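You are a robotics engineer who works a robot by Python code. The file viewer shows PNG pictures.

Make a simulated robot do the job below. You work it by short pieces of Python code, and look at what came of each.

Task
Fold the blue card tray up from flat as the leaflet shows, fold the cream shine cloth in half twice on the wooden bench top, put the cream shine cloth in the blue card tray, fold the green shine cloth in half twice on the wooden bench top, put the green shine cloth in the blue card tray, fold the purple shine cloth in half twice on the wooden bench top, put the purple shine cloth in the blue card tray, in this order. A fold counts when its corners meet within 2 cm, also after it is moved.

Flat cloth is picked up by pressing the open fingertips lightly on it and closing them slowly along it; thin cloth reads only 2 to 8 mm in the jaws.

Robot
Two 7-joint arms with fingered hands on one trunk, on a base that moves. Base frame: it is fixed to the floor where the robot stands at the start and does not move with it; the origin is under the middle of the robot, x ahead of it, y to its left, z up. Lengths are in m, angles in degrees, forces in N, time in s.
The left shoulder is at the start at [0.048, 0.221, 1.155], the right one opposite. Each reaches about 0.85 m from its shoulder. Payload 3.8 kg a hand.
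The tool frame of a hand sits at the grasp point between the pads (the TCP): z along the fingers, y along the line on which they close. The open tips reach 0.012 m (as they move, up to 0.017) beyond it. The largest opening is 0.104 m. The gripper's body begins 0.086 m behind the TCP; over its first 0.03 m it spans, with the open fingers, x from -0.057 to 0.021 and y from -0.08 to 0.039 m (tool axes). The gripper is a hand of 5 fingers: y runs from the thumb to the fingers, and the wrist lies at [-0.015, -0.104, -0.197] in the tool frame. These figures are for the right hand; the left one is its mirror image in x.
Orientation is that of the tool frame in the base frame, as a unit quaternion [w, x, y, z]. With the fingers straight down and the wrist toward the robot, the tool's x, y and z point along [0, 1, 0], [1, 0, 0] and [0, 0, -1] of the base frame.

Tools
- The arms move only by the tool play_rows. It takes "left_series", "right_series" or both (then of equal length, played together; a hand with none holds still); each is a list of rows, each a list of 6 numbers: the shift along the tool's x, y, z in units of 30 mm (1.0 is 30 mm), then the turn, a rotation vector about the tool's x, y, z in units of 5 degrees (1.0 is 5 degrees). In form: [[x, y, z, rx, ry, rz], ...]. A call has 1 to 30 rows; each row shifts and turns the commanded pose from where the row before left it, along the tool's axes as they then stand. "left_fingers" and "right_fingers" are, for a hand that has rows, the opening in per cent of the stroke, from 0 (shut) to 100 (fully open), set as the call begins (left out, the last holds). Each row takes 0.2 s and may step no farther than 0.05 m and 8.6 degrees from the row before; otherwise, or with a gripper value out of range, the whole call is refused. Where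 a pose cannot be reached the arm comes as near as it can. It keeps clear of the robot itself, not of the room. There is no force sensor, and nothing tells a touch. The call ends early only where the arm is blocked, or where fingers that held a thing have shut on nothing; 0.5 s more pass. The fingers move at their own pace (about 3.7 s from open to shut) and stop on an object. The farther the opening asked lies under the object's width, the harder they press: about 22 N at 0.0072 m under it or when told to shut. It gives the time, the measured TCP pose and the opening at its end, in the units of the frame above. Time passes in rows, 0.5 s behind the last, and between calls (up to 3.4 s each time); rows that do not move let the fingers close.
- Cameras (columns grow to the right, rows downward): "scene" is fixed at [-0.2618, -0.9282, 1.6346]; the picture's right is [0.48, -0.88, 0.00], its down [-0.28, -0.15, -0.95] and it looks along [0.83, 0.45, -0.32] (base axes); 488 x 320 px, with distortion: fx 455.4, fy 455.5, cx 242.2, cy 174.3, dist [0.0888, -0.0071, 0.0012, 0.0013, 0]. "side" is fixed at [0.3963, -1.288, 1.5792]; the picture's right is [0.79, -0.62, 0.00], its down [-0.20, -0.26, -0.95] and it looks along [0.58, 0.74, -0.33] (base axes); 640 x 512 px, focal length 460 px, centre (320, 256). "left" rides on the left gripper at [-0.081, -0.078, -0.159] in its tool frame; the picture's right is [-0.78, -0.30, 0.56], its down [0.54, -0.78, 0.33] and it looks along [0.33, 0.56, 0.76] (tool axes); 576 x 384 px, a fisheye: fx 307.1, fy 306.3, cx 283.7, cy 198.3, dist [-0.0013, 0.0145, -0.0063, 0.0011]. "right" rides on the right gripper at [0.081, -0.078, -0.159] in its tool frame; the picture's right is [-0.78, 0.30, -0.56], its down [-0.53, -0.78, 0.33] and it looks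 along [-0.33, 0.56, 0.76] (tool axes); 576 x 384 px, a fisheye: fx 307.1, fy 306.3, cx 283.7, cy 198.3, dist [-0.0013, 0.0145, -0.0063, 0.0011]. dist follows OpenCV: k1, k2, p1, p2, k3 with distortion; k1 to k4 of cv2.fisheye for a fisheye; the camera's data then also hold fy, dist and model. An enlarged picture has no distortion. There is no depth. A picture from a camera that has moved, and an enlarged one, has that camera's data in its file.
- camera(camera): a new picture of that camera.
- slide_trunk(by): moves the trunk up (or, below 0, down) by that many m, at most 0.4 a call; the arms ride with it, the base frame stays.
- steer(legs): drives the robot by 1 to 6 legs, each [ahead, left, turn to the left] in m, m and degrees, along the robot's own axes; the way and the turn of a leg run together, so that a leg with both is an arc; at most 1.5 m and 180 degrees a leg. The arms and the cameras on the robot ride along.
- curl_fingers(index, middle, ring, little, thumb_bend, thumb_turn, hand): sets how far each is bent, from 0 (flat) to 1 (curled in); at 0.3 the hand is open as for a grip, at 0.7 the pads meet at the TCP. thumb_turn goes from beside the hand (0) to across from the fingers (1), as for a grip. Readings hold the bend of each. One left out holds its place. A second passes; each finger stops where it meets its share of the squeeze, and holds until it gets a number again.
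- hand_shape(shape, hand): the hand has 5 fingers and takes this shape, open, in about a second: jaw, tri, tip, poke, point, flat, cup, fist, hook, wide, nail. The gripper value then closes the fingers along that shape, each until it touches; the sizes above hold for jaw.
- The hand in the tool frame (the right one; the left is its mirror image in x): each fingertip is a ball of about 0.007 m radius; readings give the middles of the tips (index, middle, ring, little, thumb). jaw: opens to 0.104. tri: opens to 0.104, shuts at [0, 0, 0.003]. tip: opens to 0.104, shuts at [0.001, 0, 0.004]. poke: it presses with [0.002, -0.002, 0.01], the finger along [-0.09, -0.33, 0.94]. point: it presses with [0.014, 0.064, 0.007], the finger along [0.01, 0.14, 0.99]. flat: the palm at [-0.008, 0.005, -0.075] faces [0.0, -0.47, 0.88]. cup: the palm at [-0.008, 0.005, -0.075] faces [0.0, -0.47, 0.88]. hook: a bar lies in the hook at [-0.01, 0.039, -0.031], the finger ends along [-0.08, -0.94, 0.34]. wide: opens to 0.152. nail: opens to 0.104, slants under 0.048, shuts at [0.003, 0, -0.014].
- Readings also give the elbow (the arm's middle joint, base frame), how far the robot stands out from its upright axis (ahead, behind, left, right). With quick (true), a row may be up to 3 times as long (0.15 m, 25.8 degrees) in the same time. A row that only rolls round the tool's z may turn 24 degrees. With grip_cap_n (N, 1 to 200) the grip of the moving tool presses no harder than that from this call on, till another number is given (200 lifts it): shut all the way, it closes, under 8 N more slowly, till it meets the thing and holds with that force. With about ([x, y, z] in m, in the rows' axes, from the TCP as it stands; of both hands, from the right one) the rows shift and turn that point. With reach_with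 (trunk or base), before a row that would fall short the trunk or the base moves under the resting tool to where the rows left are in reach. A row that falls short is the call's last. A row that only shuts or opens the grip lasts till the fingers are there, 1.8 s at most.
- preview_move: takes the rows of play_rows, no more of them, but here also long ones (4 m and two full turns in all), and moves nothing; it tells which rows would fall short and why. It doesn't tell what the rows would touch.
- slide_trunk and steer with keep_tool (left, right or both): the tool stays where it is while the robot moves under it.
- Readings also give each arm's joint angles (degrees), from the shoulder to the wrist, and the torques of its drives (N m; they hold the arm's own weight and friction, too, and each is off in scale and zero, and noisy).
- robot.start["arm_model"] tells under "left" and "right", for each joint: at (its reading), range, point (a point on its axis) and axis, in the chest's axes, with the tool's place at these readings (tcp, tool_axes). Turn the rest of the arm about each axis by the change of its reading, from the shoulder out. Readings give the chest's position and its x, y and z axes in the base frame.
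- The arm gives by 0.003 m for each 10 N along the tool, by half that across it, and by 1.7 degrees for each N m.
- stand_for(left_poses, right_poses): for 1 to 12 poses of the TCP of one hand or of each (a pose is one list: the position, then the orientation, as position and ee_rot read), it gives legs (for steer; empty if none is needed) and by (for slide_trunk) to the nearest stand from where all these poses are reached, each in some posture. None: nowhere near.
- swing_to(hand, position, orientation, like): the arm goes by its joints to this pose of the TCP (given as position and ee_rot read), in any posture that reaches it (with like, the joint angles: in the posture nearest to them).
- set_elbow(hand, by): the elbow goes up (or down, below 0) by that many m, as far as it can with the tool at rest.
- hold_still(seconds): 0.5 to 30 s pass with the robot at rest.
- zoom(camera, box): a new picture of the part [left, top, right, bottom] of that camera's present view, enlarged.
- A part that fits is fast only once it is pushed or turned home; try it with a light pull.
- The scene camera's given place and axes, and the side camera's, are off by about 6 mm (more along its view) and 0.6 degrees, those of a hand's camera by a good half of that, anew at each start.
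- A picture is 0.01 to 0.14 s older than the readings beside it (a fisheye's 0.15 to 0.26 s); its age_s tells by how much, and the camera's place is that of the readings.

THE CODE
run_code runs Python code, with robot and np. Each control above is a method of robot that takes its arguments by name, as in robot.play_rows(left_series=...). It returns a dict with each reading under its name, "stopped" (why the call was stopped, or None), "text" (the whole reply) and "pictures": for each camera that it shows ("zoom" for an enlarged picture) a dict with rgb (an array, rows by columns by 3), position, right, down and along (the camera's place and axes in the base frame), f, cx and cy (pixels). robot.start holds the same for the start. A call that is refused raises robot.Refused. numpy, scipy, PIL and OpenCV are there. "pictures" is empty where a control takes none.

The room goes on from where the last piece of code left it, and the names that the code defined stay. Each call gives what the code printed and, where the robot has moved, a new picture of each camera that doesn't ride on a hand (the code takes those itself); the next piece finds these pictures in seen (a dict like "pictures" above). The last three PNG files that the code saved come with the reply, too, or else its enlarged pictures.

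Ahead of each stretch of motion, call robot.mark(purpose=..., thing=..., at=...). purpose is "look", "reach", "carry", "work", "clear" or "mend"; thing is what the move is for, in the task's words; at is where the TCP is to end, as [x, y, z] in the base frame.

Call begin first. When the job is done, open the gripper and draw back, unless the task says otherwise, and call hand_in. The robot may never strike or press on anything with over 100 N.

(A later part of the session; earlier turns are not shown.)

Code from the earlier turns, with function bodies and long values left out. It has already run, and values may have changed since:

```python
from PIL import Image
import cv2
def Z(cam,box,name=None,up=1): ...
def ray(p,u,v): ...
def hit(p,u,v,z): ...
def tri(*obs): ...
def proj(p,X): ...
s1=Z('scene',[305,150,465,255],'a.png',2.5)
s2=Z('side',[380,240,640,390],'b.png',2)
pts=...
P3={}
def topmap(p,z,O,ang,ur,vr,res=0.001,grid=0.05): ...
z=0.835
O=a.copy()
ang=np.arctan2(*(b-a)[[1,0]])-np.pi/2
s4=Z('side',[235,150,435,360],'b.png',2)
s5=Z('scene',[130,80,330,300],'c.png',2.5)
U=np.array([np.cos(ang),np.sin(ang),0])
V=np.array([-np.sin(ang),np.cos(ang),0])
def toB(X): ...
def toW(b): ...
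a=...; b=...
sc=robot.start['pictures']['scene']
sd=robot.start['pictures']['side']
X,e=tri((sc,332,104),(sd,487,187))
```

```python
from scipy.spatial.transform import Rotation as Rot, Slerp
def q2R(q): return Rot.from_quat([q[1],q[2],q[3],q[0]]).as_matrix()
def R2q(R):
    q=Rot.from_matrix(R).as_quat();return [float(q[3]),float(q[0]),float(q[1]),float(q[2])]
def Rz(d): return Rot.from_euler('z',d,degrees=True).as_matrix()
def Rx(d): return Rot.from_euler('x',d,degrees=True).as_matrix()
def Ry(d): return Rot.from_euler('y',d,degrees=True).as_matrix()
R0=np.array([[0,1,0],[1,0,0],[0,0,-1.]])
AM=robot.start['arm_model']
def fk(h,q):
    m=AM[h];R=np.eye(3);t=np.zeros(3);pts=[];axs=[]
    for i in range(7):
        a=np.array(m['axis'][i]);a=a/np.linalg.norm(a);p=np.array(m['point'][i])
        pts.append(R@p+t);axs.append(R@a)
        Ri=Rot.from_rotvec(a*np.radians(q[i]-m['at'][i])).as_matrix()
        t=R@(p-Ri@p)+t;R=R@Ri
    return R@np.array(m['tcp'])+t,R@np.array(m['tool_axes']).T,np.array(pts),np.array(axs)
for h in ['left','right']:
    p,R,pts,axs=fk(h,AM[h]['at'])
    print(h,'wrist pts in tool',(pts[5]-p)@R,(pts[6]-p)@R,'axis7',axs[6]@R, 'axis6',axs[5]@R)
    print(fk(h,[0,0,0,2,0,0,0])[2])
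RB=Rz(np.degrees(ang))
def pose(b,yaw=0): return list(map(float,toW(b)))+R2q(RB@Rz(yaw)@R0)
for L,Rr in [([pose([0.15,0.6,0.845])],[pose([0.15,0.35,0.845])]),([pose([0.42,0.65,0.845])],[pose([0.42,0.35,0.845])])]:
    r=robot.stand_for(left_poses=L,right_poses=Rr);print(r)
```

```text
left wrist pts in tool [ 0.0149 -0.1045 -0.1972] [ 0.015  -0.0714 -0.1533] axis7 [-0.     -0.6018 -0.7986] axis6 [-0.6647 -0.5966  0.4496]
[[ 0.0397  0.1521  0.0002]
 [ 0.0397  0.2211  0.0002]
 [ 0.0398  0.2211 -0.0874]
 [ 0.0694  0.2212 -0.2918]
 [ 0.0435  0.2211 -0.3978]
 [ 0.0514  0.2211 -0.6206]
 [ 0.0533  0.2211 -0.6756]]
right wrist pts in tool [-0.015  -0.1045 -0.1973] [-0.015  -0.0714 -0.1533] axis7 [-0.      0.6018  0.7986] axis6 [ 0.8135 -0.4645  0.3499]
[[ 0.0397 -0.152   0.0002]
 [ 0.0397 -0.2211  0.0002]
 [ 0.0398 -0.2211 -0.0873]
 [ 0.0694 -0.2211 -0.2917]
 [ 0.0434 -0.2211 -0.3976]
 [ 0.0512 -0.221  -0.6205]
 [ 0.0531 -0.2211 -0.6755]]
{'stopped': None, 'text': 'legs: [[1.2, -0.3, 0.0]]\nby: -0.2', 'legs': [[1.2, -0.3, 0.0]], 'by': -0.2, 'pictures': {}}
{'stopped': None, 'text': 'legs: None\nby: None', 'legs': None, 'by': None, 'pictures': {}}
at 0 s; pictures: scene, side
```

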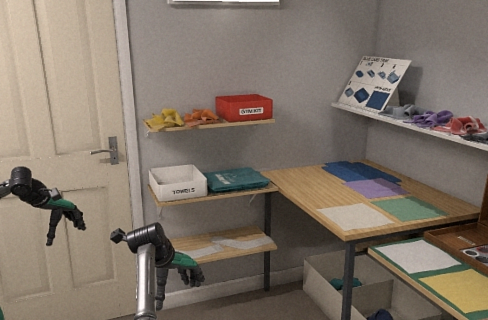

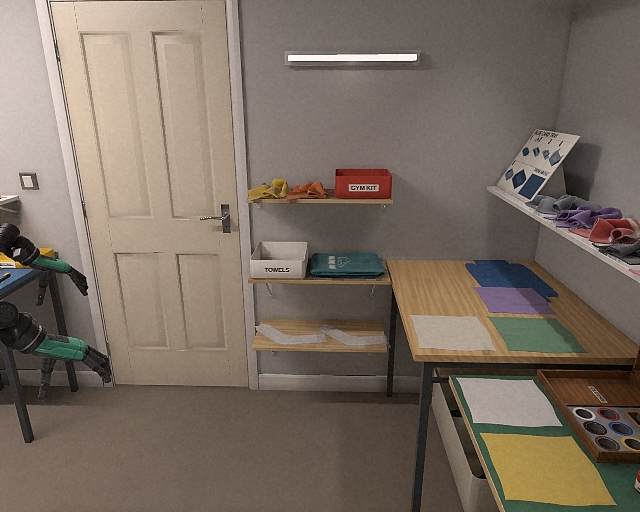

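```python
print(hit(sd,28,441,0),hit(sd,75,391,0),toB(hit(sd,28,441,0)),toB(hit(sd,75,391,0)), toB(hit(sd,389,396,0)))
S=dict(robot.start)
def upd(r):
    for k,v in r.items():
        if k not in('pictures',): S[k]=v
    return r
def leg_to(xy,hd):
    x,y,h=S['robot x, y, heading']
    d=Rz(-h)[:2,:2]@(np.array(xy[:2])-[x,y]);th=np.radians(hd-h)
    if abs(th)<1e-6: return [float(d[0]),float(d[1]),0.0]
    Vm=np.array([[np.sin(th),-(1-np.cos(th))],[1-np.cos(th),np.sin(th)]])/th
    w=np.linalg.solve(Vm,d);return [float(w[0]),float(w[1]),float(hd-h)]
ANG=np.degrees(ang)
tgt=toW([-0.78,0.05,0]);lg=leg_to(tgt,ANG+15);print(tgt,lg)
robot.mark(purpose='reach',thing='blue card tray',at=list(map(float,toW([-0.25,0.34,1.03]))))
r=upd(robot.steer(legs=[lg]));print(r['text'])
```

```text
[0.4077 1.0197 0.    ] [0.677  1.3199 0.    ] [-1.7294  0.5234  0.    ] [-1.7191  0.9265  0.    ] [0.0598 0.9489 0.    ]
[0.8236 0.0437 0.    ] [0.8015299498791616, 0.2251622263567207, -25.317737322723445]
time: 7.3
left_position: [1.3993, -0.0935, 1.0339]
left_ee_rot: [-0.002, 0.849, 0.528, 0.0]
left_finger_gap: 0.1036
left_shape: jaw
left_bend: [0.3, 0.3, 0.3, 0.3, 0.3, 0.97]
left_fingertips: [[-0.0063, 0.0581, 0.0035], [0.0113, 0.0587, 0.004], [0.0283, 0.0597, -0.001], [0.0425, 0.0574, -0.0187], [-0.0004, -0.0591, 0.0018]]
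left_joint angles: [79.7, 38.8, -55.1, 101.0, 50.0, -92.0, 48.3]
left_joint torques: [15.29, -0.06, 5.46, 2.22, -0.54, 0.39, -0.21]
left_elbow: [1.242, 0.258, 1.097]
right_position: [1.1403, -0.4591, 1.0089]
right_ee_rot: [0.001, 0.849, 0.529, 0.001]
right_finger_gap: 0.1036
right_shape: jaw
right_bend: [0.3, 0.3, 0.3, 0.3, 0.3, 0.97]
right_fingertips: [[0.0061, 0.0584, 0.0037], [-0.0117, 0.0595, 0.0045], [-0.0282, 0.0594, 0.0008], [-0.0434, 0.0579, -0.0186], [0.0, -0.0584, 0.0021]]
right_joint angles: [50.6, 67.7, -27.6, 117.2, -119.5, 82.6, -144.4]
right_joint torques: [11.5, 5.79, 7.51, 1.23, -0.41, -0.62, 0.1]
right_elbow: [0.7351, -0.464, 1.0831]
trunk travel left (down, up): [-0.233, 0.224]
robot x, y, heading: [0.8156, 0.0406, -26.4]
stands out: [0.66, 0.37, 0.47, 0.56]
chest position: [0.8236, 0.0355, 1.1604]
chest axes: [[0.8879, -0.4405, -0.1324], [0.4444, 0.8958, -0.0002], [0.1187, -0.0587, 0.9912]]
at 7 s; pictures: scene, side
```

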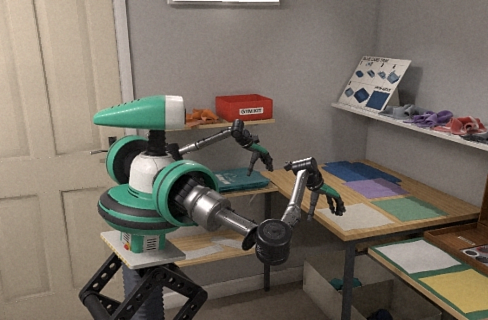

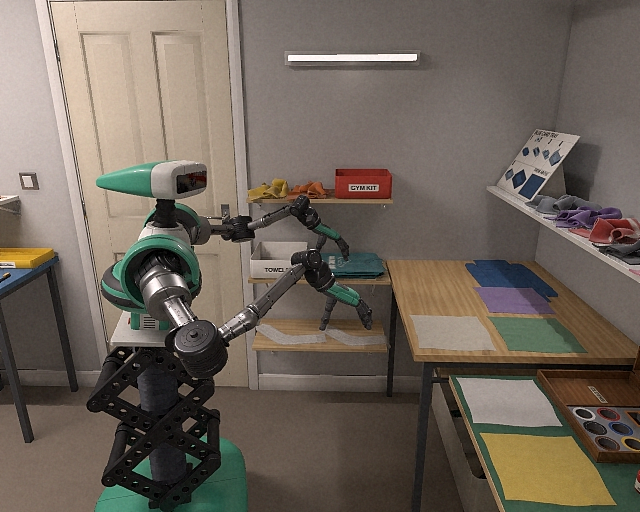

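```python
t1=Z('side',[60,300,300,512],'a.png',2)
t2=Z('scene',[60,190,260,320],'b.png',2.5)
cl=robot.camera(camera='left')['pictures']['left'];cr=robot.camera(camera='right')['pictures']['right']
Image.fromarray(np.vstack([cl['rgb'],cr['rgb']])).resize((1152,1536),Image.LANCZOS).save('c.png')
```

```text
at 7 s; pictures: a.png, b.png, c.png
```

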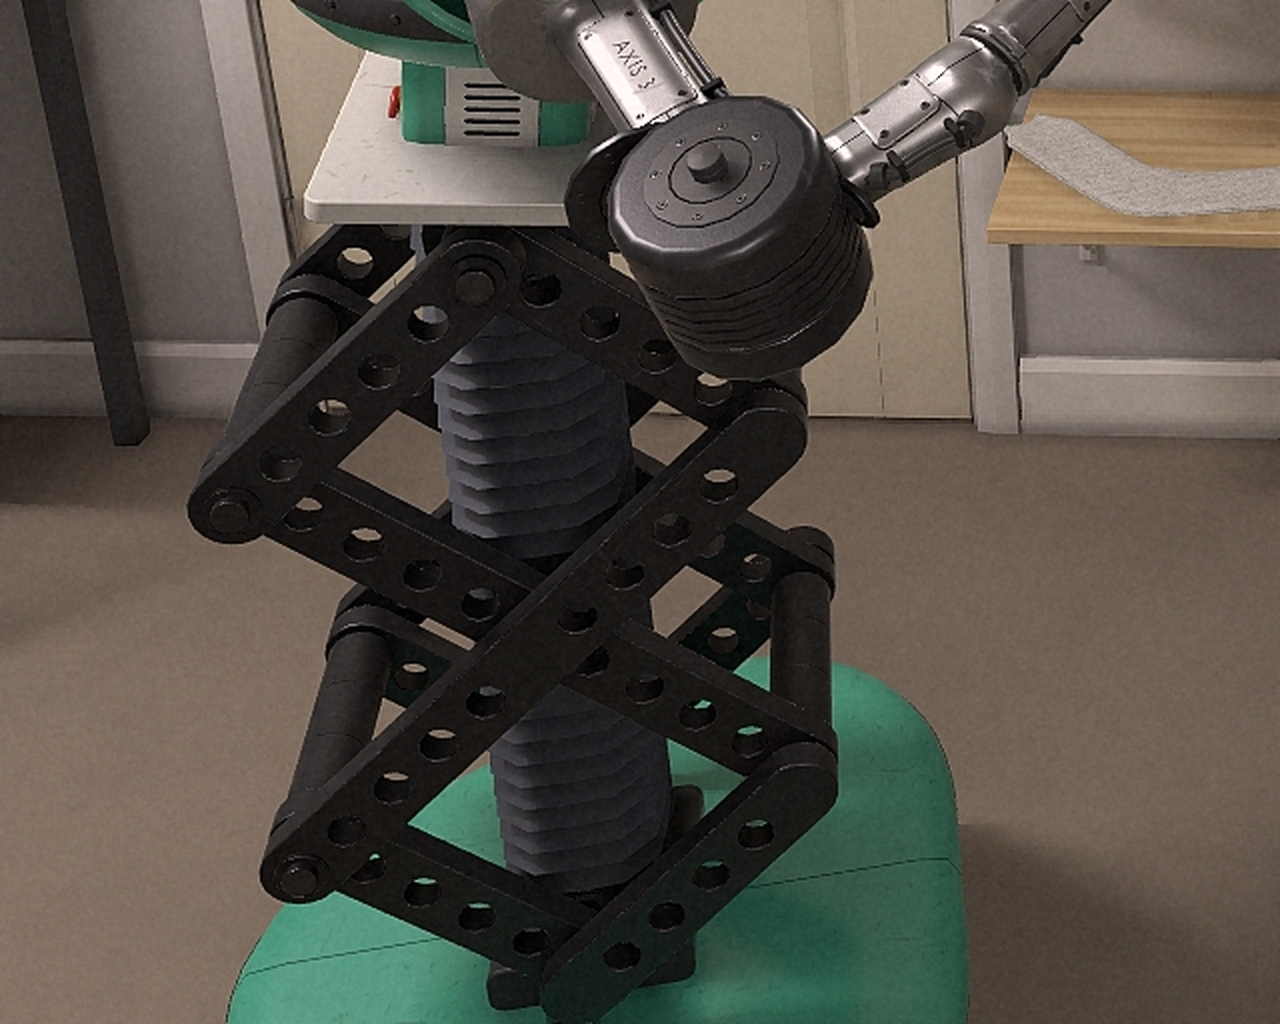

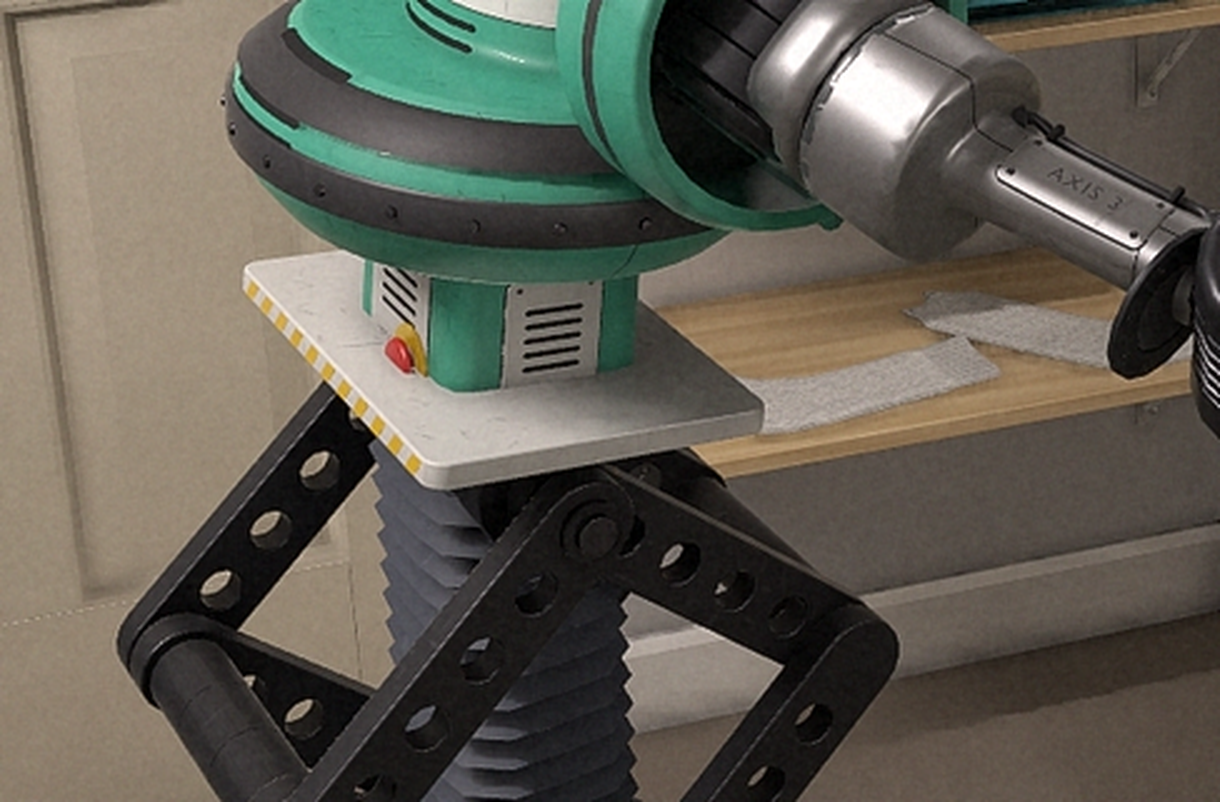

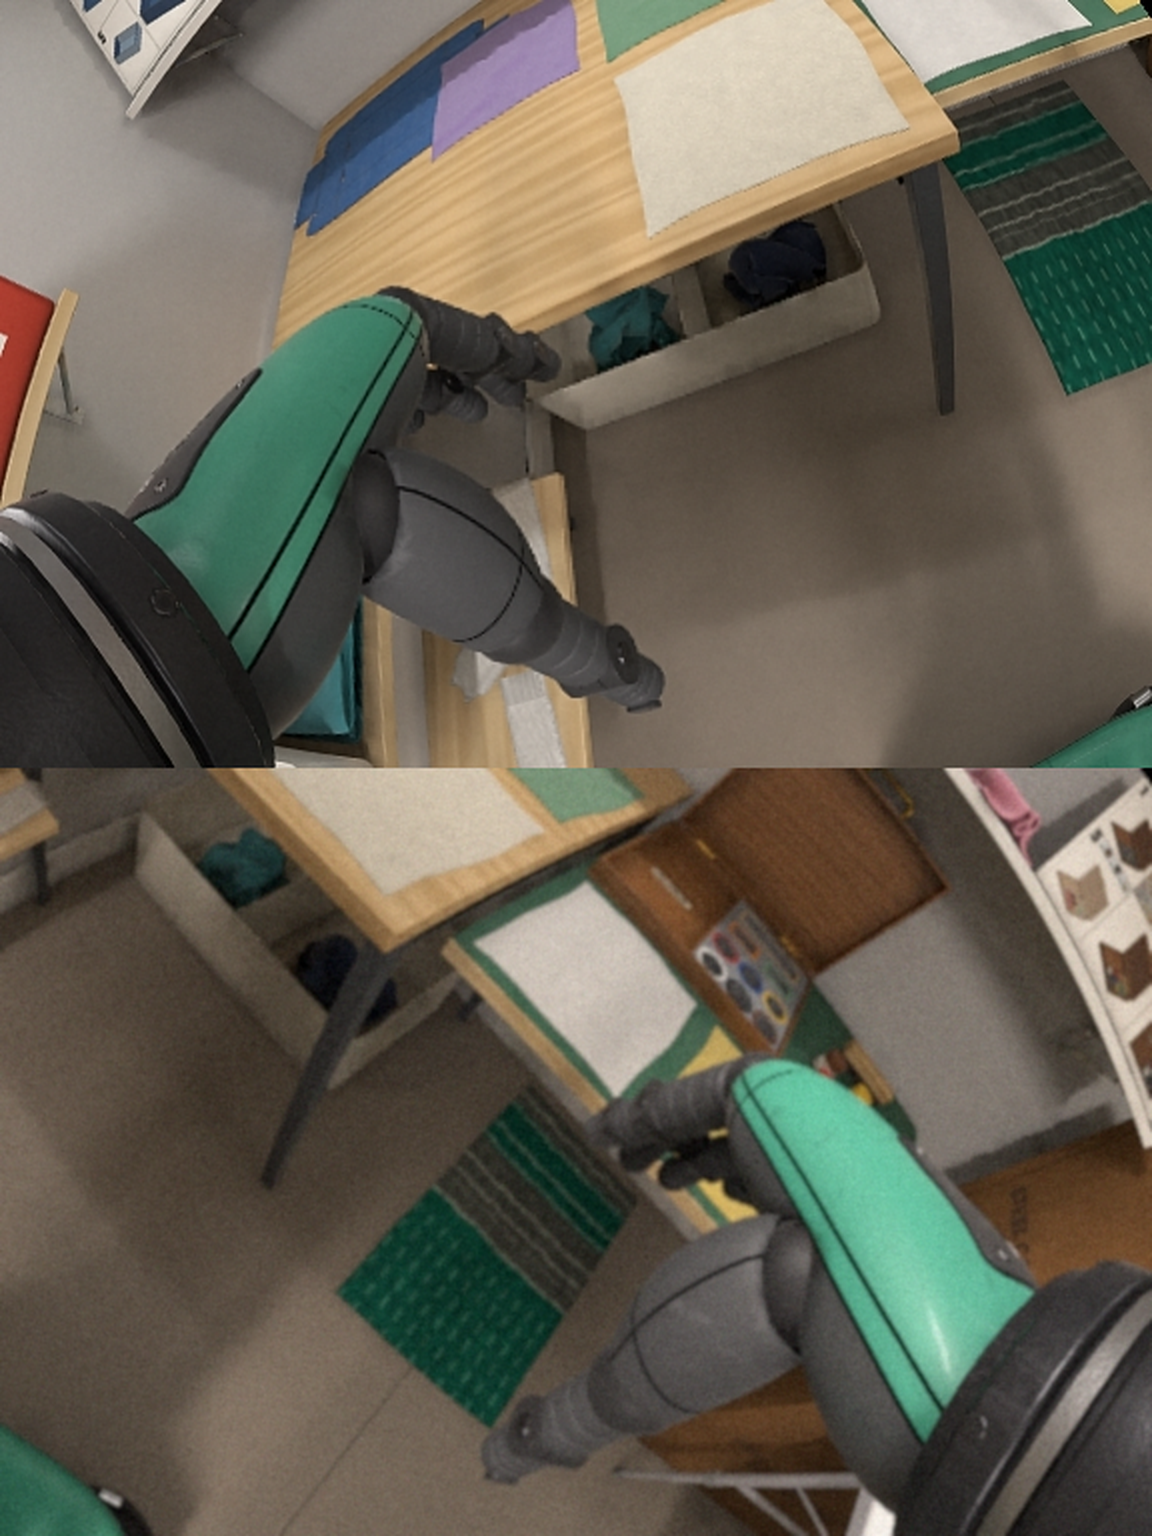

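```python
def toRb(X):
    x,y,h=S['robot x, y, heading'];return Rz(-h)@(np.array(X)-[x,y,0])
for z in (0.2,0.3):
    print(z,[toRb(hit(t1,u/2,v/2,z))[:2].round(3).tolist() for u,v in [(800,660),(900,700),(955,780),(962,870),(970,980),(480,770),(290,905),(240,975)]])
print('plate',toRb(tri((t1,310/2,200/2),(t2,430/2.5,465/2.5))[0]),toRb(tri((t1,368/2,52/2),(t2,245/2.5,266/2.5))[0]))
print('scissor',tri((t1,228/2,510/2),(t2,330/2.5,830/2.5)),toRb(tri((t1,765/2,425/2),(t2,860/2.5,660/2.5))[0]))
hl={'bench_near':(958,134),'cream_FL':(650,237),'cream_BL':(614,77),'cream_FR':(909,127),'green_FL':(608,62),'purp_FL':(432,162),'purp_FR':(579,68),'purp_BL':(444,65),'blank_a':(295,227)}
hr={'bench_near':(390,939-768),'cream_FR':(384,893-768),'cream_BR':(544,832-768),'green_FR':(556,820-768),'green_BR':(646,797-768)}
for k,(a,b) in pts.items() if isinstance(pts,dict) else []: pass
PT={'bench_near':((316,654),(171,708)),
'cream_FL':((94,456),(145,512)),'cream_BL':((447,404),(477,519)),'cream_BR':((692,556),(576,688)),'cream_FR':((310,617),(191,676)),
'green_FL':((497,396),(525,519)),'green_BL':((823,349),(864,528)),'green_BR':((1099,488),(1026,698)),'green_FR':((748,544),(635,686)),
'purp_FL':((289,254),(455,376)),'purp_BL':((589,211),(750,378)),'purp_BR':((810,327),(868,506)),'purp_FR':((492,372),(538,498)),'blank_a':((158,103),(458,241))}
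for k,(a,b) in PT.items():
    ob=[(s1,a[0]/2.5,a[1]/2.5),(s2,b[0]/2,b[1]/2)]
    if k in hl: ob.append((cl,hl[k][0]/2-.25,hl[k][1]/2-.25))
    if k in hr: ob.append((cr,hr[k][0]/2-.25,hr[k][1]/2-.25))
    X,e=tri(*ob);print(k,toB(X),e)
print('leg foot',toB(hit(cl,947/2,412/2,0)),toB(hit(cr,268/2,(1187-768)/2,0)),'bin',toB(hit(cl,880/2,315/2,0)),toB(hit(cl,585/2,430/2,0)),'mat',toB(hit(cl,1068/2,395/2,0)),toB(hit(cr,337/2,(1292-768)/2,0)))
```

```text
0.2 [[0.097, 0.299], [0.182, 0.231], [0.224, 0.127], [0.224, 0.03], [0.224, -0.076], [-0.163, 0.219], [-0.287, 0.102], [-0.309, 0.04]]
0.3 [[0.105, 0.178], [0.184, 0.114], [0.223, 0.018], [0.223, -0.072], [0.223, -0.17], [-0.136, 0.104], [-0.251, -0.005], [-0.271, -0.063]]
plate [-0.1124 -0.177   0.9526] [-0.1221  0.0502  0.9549]
scissor (array([ 0.572 , -0.0455,  0.7702]), [0.0081, 0.0081]) [ 0.1215 -0.1726  0.76  ]
bench_near [0.0269 0.0714 0.7917] [0.0176, 0.0128, 0.0045, 0.0048]
cream_FL [0.0491 0.3485 0.7977] [0.0162, 0.0124, 0.0068]
cream_BL [0.3008 0.3415 0.7985] [0.0168, 0.0129, 0.0061]
cream_BR [0.2946 0.092  0.8023] [0.0153, 0.0124, 0.0091]
cream_FR [0.0472 0.107  0.7974] [0.0165, 0.0147, 0.0036, 0.0083]
green_FL [0.3386 0.3433 0.7979] [0.0181, 0.0138, 0.0065]
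green_BL [0.5262 0.2401 0.8439] [0.0039, 0.0039]
green_BR [0.5842 0.0856 0.8039] [0.0178, 0.0137, 0.0097]
green_FR [0.3383 0.1008 0.7996] [0.0179, 0.0142, 0.0105]
purp_FL [0.3596 0.6213 0.8004] [0.0196, 0.0126, 0.0085]
purp_BL [0.6122 0.6141 0.8029] [0.0194, 0.013, 0.0076]
purp_BR [0.5427 0.2719 0.8456] [0.0041, 0.0041]
purp_FR [0.3606 0.3809 0.7979] [0.0191, 0.0144, 0.007]
blank_a [0.4472 0.9482 0.8121] [0.0187, 0.0098, 0.0101]
leg foot [0.0567 0.1007 0.    ] [0.0683 0.0903 0.    ] bin [0.3046 0.1589 0.    ] [0.2962 0.8977 0.    ] mat [ 0.0018 -0.1439  0.    ] [ 0.0163 -0.1482  0.    ]
at 7 s; pictures: none, as the robot has not moved
```

```python
from scipy.optimize import least_squares
def pert(p,d):
    q=dict(p);R=Rot.from_rotvec(d[3:6]).as_matrix()
    q['position']=np.array(p['position'])+d[:3]
    for k in('right','down','along'): q[k]=R@np.array(p[k])
    return q
obs=[]
for k,(a,b) in PT.items():
    obs.append((k,0,s1,a[0]/2.5-.3,a[1]/2.5-.3));obs.append((k,1,s2,b[0]/2-.25,b[1]/2-.25))
    if k in hl: obs.append((k,2,cl,hl[k][0]/2-.25,hl[k][1]/2-.25))
    if k in hr: obs.append((k,3,cr,hr[k][0]/2-.25,hr[k][1]/2-.25))
extra={'legfoot':[(2,cl,947/2,412/2),(3,cr,268/2,(1187-768)/2)],'mat':[(2,cl,1068/2,395/2),(3,cr,337/2,(1292-768)/2)]}
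for k,l in extra.items():
    for ci,p,u,v in l: obs.append((k,ci,p,u,v))
names=list(PT)+list(extra)
def unpack(x):
    cams=x[:24].reshape(4,6);zb=x[24];xy=x[25:].reshape(-1,2)
    X={k:np.array([*xy[i],(0.002 if k in extra else zb+(0 if k=='bench_near' else 0.004 if k in('blank_a','purp_BL') else 0.002))]) for i,k in enumerate(names)}
    return cams,zb,X
def res(x):
    cams,zb,X=unpack(x);r=[]
    for k,ci,p,u,v in obs: r+=list((proj(pert(p,cams[ci]),X[k])[0]-[u,v])/1.0)
    for ci in range(4):
        s=(0.006,0.6) if ci<2 else (0.005,0.45)
        r+=list(cams[ci,:3]/s[0])+list(cams[ci,3:]/np.radians(s[1]))
    return np.array(r)
x0=np.r_[np.zeros(24),0.8,np.array([hit(s2,PT[k][1][0]/2,PT[k][1][1]/2,0.8)[:2] for k in PT]+[hit(l[0][1],l[0][2],l[0][3],0)[:2] for l in extra.values()]).ravel()]
sol=least_squares(res,x0,loss='soft_l1');cams,zb,X=unpack(sol.x)
print(zb,np.sqrt(np.linalg.inv(sol.jac.T@sol.jac)[24,24]));print(cams[:,:3],np.degrees(cams[:,3:]));print(np.abs(sol.fun[:-24]).max(),sol.fun[:-24].std())
CAL={'scene':cams[0],'side':cams[1]}
s2c=pert(s2,cams[1]);a=hit(s2c,171/2,708/2,zb);b=hit(s2c,33/2,240/2,zb);c=hit(s2c,1255/2,724/2,zb)
print(a,np.degrees(np.arctan2(*(b-a)[[1,0]])),np.degrees(np.arctan2(*(c-a)[[1,0]])),np.linalg.norm(b-a))
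O=a.copy();ang=np.arctan2(*(b-a)[[1,0]])-np.pi/2;ANG=np.degrees(ang);U=np.array([np.cos(ang),np.sin(ang),0]);V=np.array([-np.sin(ang),np.cos(ang),0]);RB=Rz(ANG);ZB=zb
for k in X: print(k,toB(X[k]))
s4c=pert(s4,cams[1]);s5c=pert(s5,cams[0])
for k,(a,b) in {'mid_L':((347,449),(217,632)),'mid_R':((786,392),(909,638)),'up_L':((319,179),(209,240)),'up_R':((774,142),(921,241)),'low_R':((781,609),(893,971)),'towel_top':((524,361),(490,538)),'gym_top':((766,70),(918,127)),'handle':((102,266),(0,332))}.items():
    Y,e=tri((s5c,a[0]/2.5,a[1]/2.5),(s4c,b[0]/2,b[1]/2));print(k,toB(Y),e)
Y,e=tri((pert(sc,cams[0]),332,104),(pert(sd,cams[1]),487,187),(pert(cl,cams[2]),129/2,116/2));print('shelf',toB(Y),e)
print('robot',toB([*S['robot x, y, heading'][:2],0]),S['robot x, y, heading'][2]-ANG)
Image.fromarray(topmap(s2c,zb+0.003,O,ang,(-0.05,0.8),(-0.05,1.0))).save('a.png')
```

```text
0.7962425102635181 0.005102769070574472
[[-0.001   0.0072 -0.0013]
 [ 0.0033 -0.0023  0.0025]
 [-0.002   0.0006  0.0028]
 [ 0.0005 -0.0026 -0.0028]] [[ 0.2411 -0.0249  0.2734]
 [ 0.2099  0.0843 -0.4251]
 [-0.2685 -0.0132  0.333 ]
 [ 0.4111  0.2165 -0.0345]]
1.764382820036957 0.4981411084066885
[ 1.4501 -0.462   0.7962] 49.12349989395224 -40.57072126775896 0.9250768725005758
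bench_near [-0.0007  0.0018  0.7962]
cream_FL [0.0228 0.2858 0.7982]
cream_BL [0.2762 0.2821 0.7982]
cream_BR [0.2713 0.0318 0.7982]
cream_FR [0.0204 0.0391 0.7982]
green_FL [0.3136 0.2834 0.7982]
green_BL [0.5662 0.277  0.7982]
green_BR [0.5626 0.0277 0.7982]
green_FR [0.3121 0.0365 0.7982]
purp_FL [0.3371 0.5688 0.7982]
purp_BL [0.5929 0.5659 0.8002]
purp_BR [0.5859 0.3146 0.7982]
purp_FR [0.3354 0.3212 0.7982]
blank_a [0.4362 0.9246 0.8002]
legfoot [0.0345 0.0231 0.002 ]
mat [-0.0161 -0.2181  0.002 ]
mid_L [-0.6592  0.6279  0.7996] [0.0019, 0.0019]
mid_R [-0.0132  0.6304  0.7986] [0.0, 0.0]
up_L [-0.661   0.7011  1.1551] [0.0, 0.0]
up_R [-0.0126  0.691   1.1592] [0.0002, 0.0002]
low_R [-0.0121  0.6338  0.4441] [0.0012, 0.0012]
towel_top [-0.4032  0.6537  0.8857] [0.001, 0.001]
gym_top [-0.0177  0.7119  1.2589] [0.0003, 0.0003]
handle [-0.9363  0.945   1.0029] [0.0018, 0.0018]
shelf [0.4708 0.9357 1.1689] [0.003, 0.003, 0.002]
robot [-0.8087 -0.0352  0.    ] 14.476500106047759
at 7 s; pictures: a.png
```

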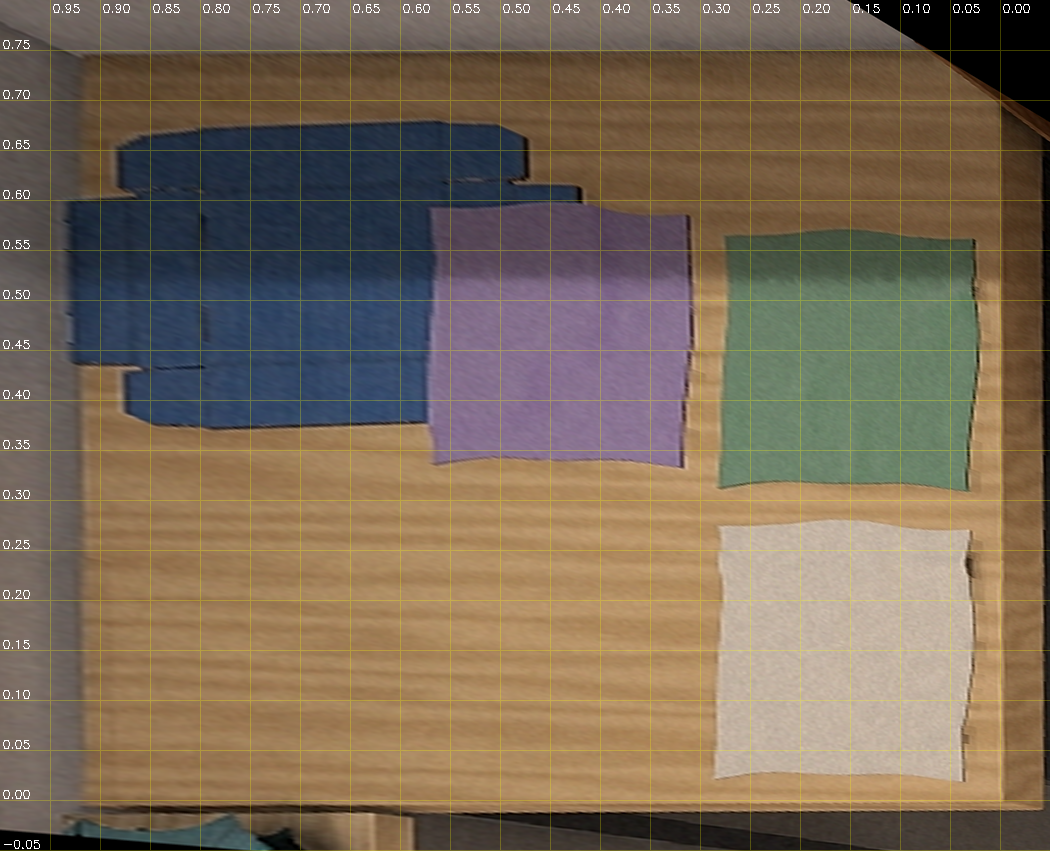

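```python
a=Z('side',[300,265,390,337],'a.png',2)
b=Z('left',[200,120,340,230],'b.png',2)
c=Z('left',[130,0,300,130],'c.png',2)
```

```text
at 7 s; pictures: a.png, b.png, c.png
```

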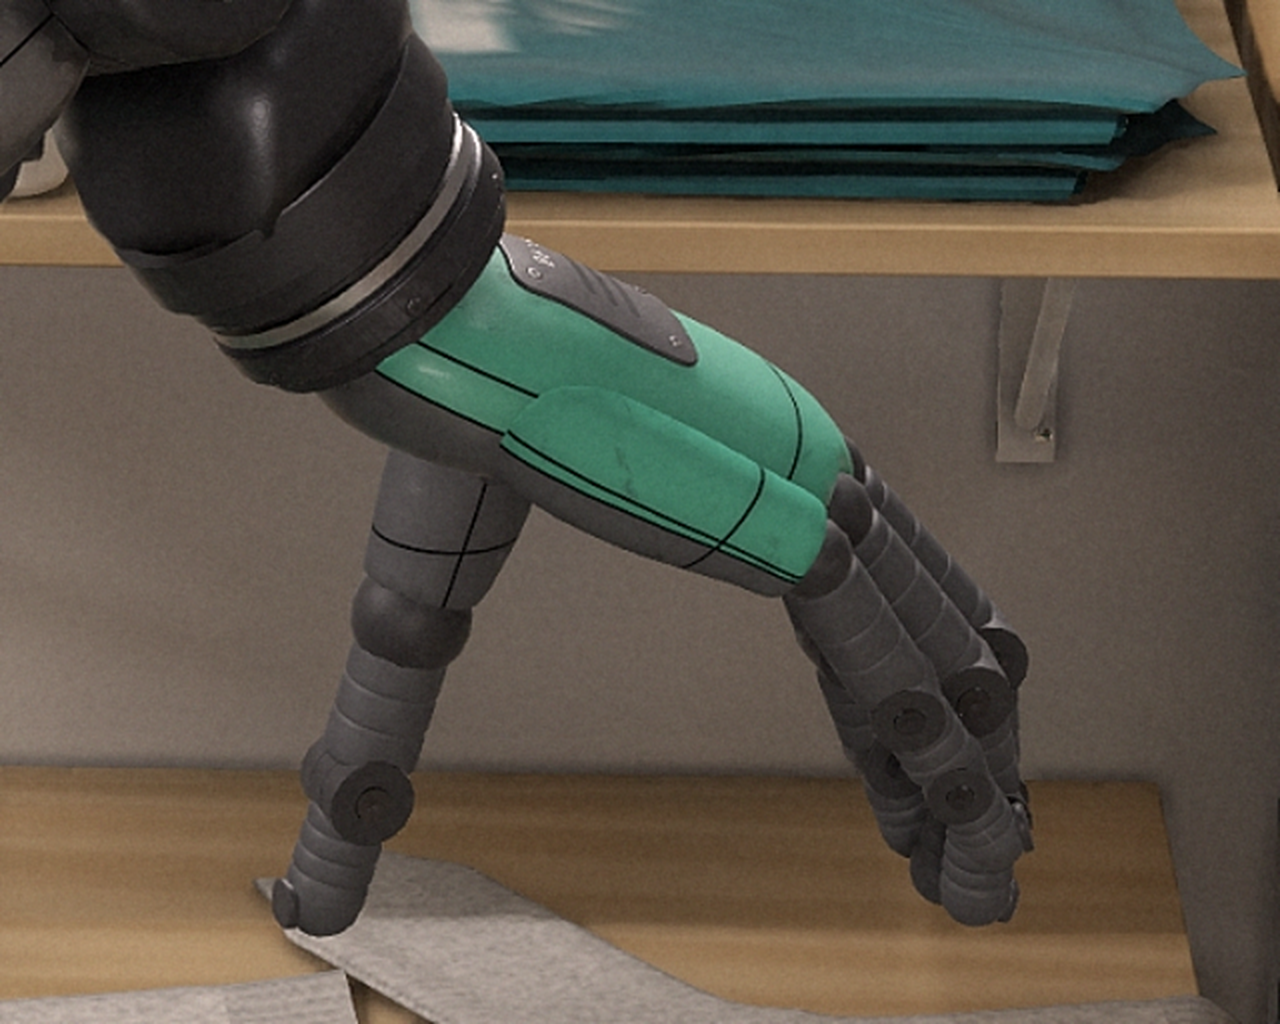

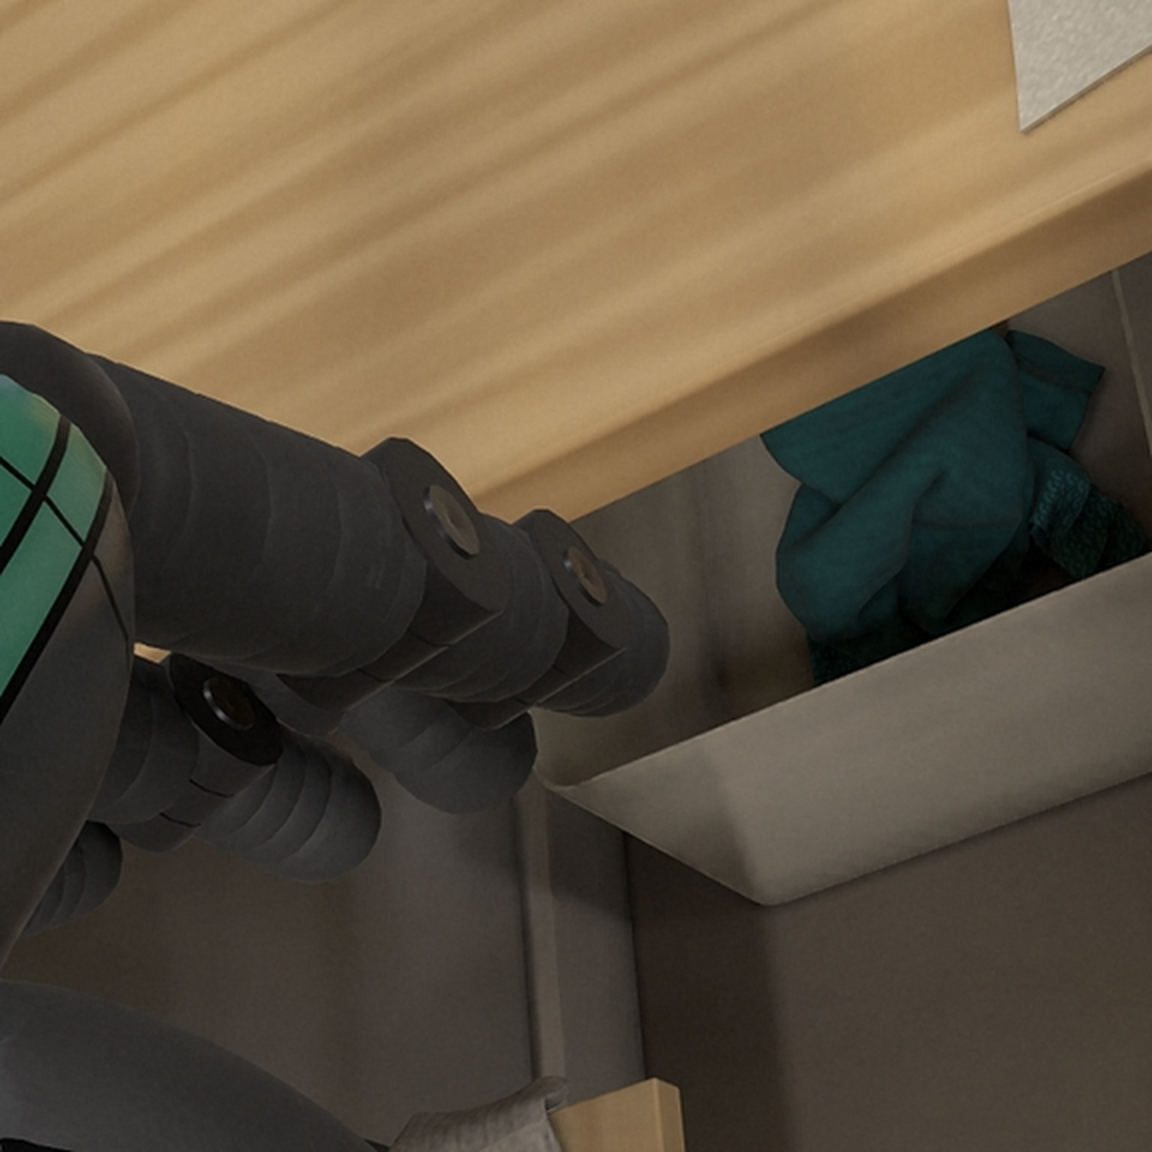

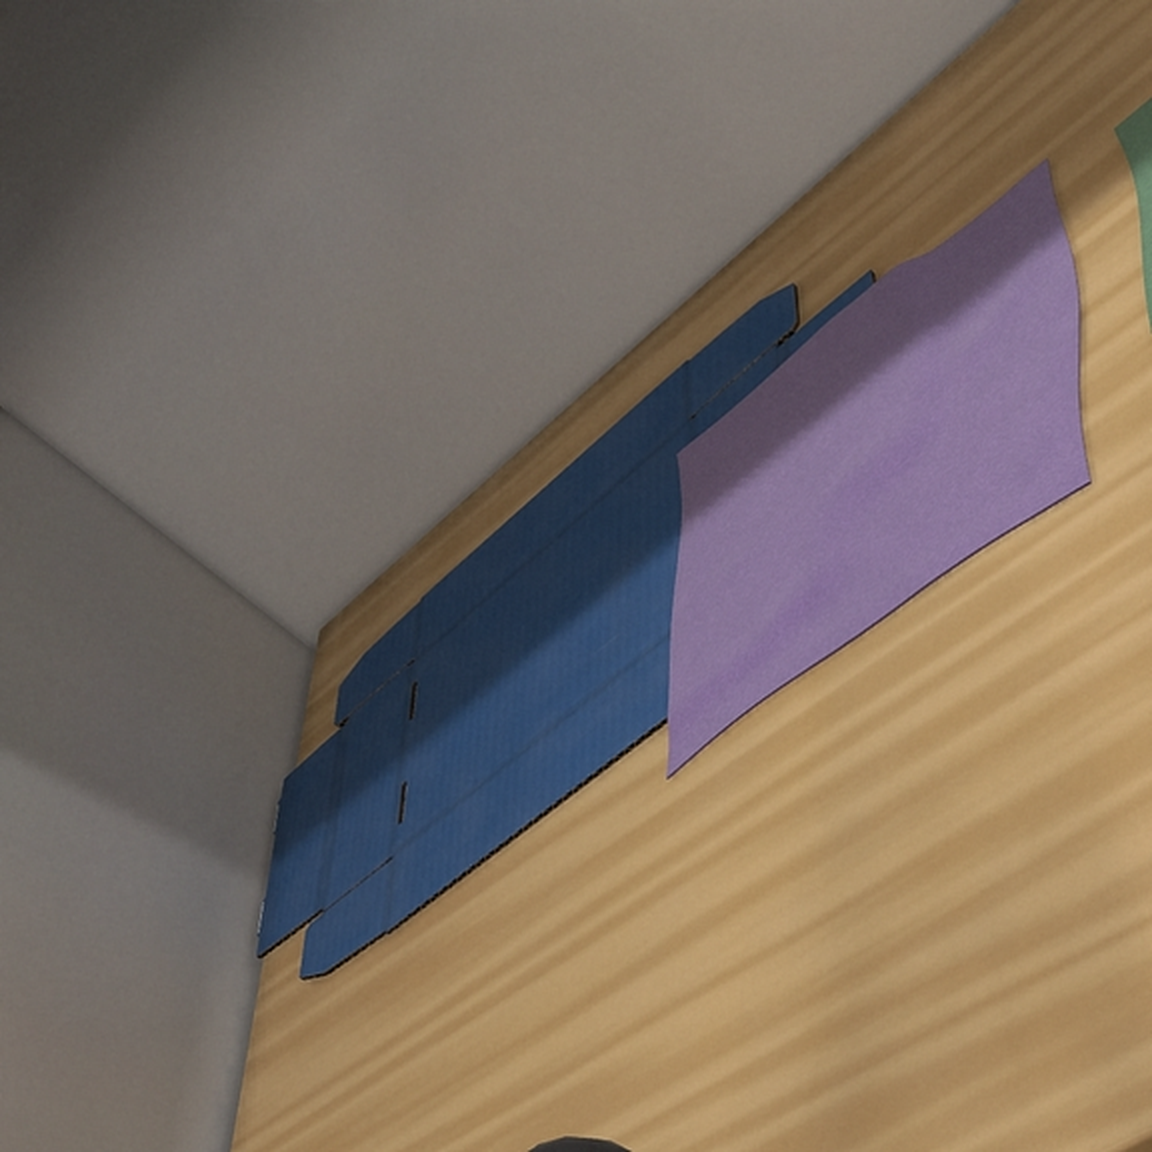

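```python
t1c=pert(t1,CAL['side'])
for z in (0.2,0.25):
    print(z,[toRb(hit(t1c,u/2,v/2,z))[:2].round(3).tolist() for u,v in [(800,660),(900,700),(955,780),(962,865),(970,980),(480,770),(290,905),(240,975)]])
for z in (0.1,0.2):
    print(z,[toRb(hit(cl,u/2,v/2,z))[:2].round(3).tolist() for u,v in [(1010,765),(1090,725),(1140,690)]],[toRb(hit(cr,u/2,(v-768)/2,z))[:2].round(3).tolist() for u,v in [(5,1430),(70,1465),(112,1492),(155,1530)]])
a=Z('left',[476,300,576,384],'a.png',1);b=Z('right',[0,300,100,384],'b.png',1);c=Z('side',[80,140,400,400],'c.png',2)
```

```text
0.2 [[0.108, 0.312], [0.194, 0.242], [0.235, 0.137], [0.235, 0.045], [0.234, -0.068], [-0.154, 0.234], [-0.279, 0.117], [-0.302, 0.055]]
0.25 [[0.112, 0.251], [0.195, 0.183], [0.234, 0.082], [0.234, -0.007], [0.233, -0.115], [-0.14, 0.176], [-0.261, 0.063], [-0.283, 0.003]]
0.1 [[0.217, 0.054], [0.207, -0.091], [0.21, -0.19]] [[0.203, 0.023], [0.215, -0.096], [0.212, -0.175], [0.189, -0.261]]
0.2 [[0.243, 0.054], [0.234, -0.077], [0.237, -0.167]] [[0.224, -0.0], [0.235, -0.108], [0.232, -0.179], [0.212, -0.257]]
at 7 s; pictures: a.png, b.png, c.png
```

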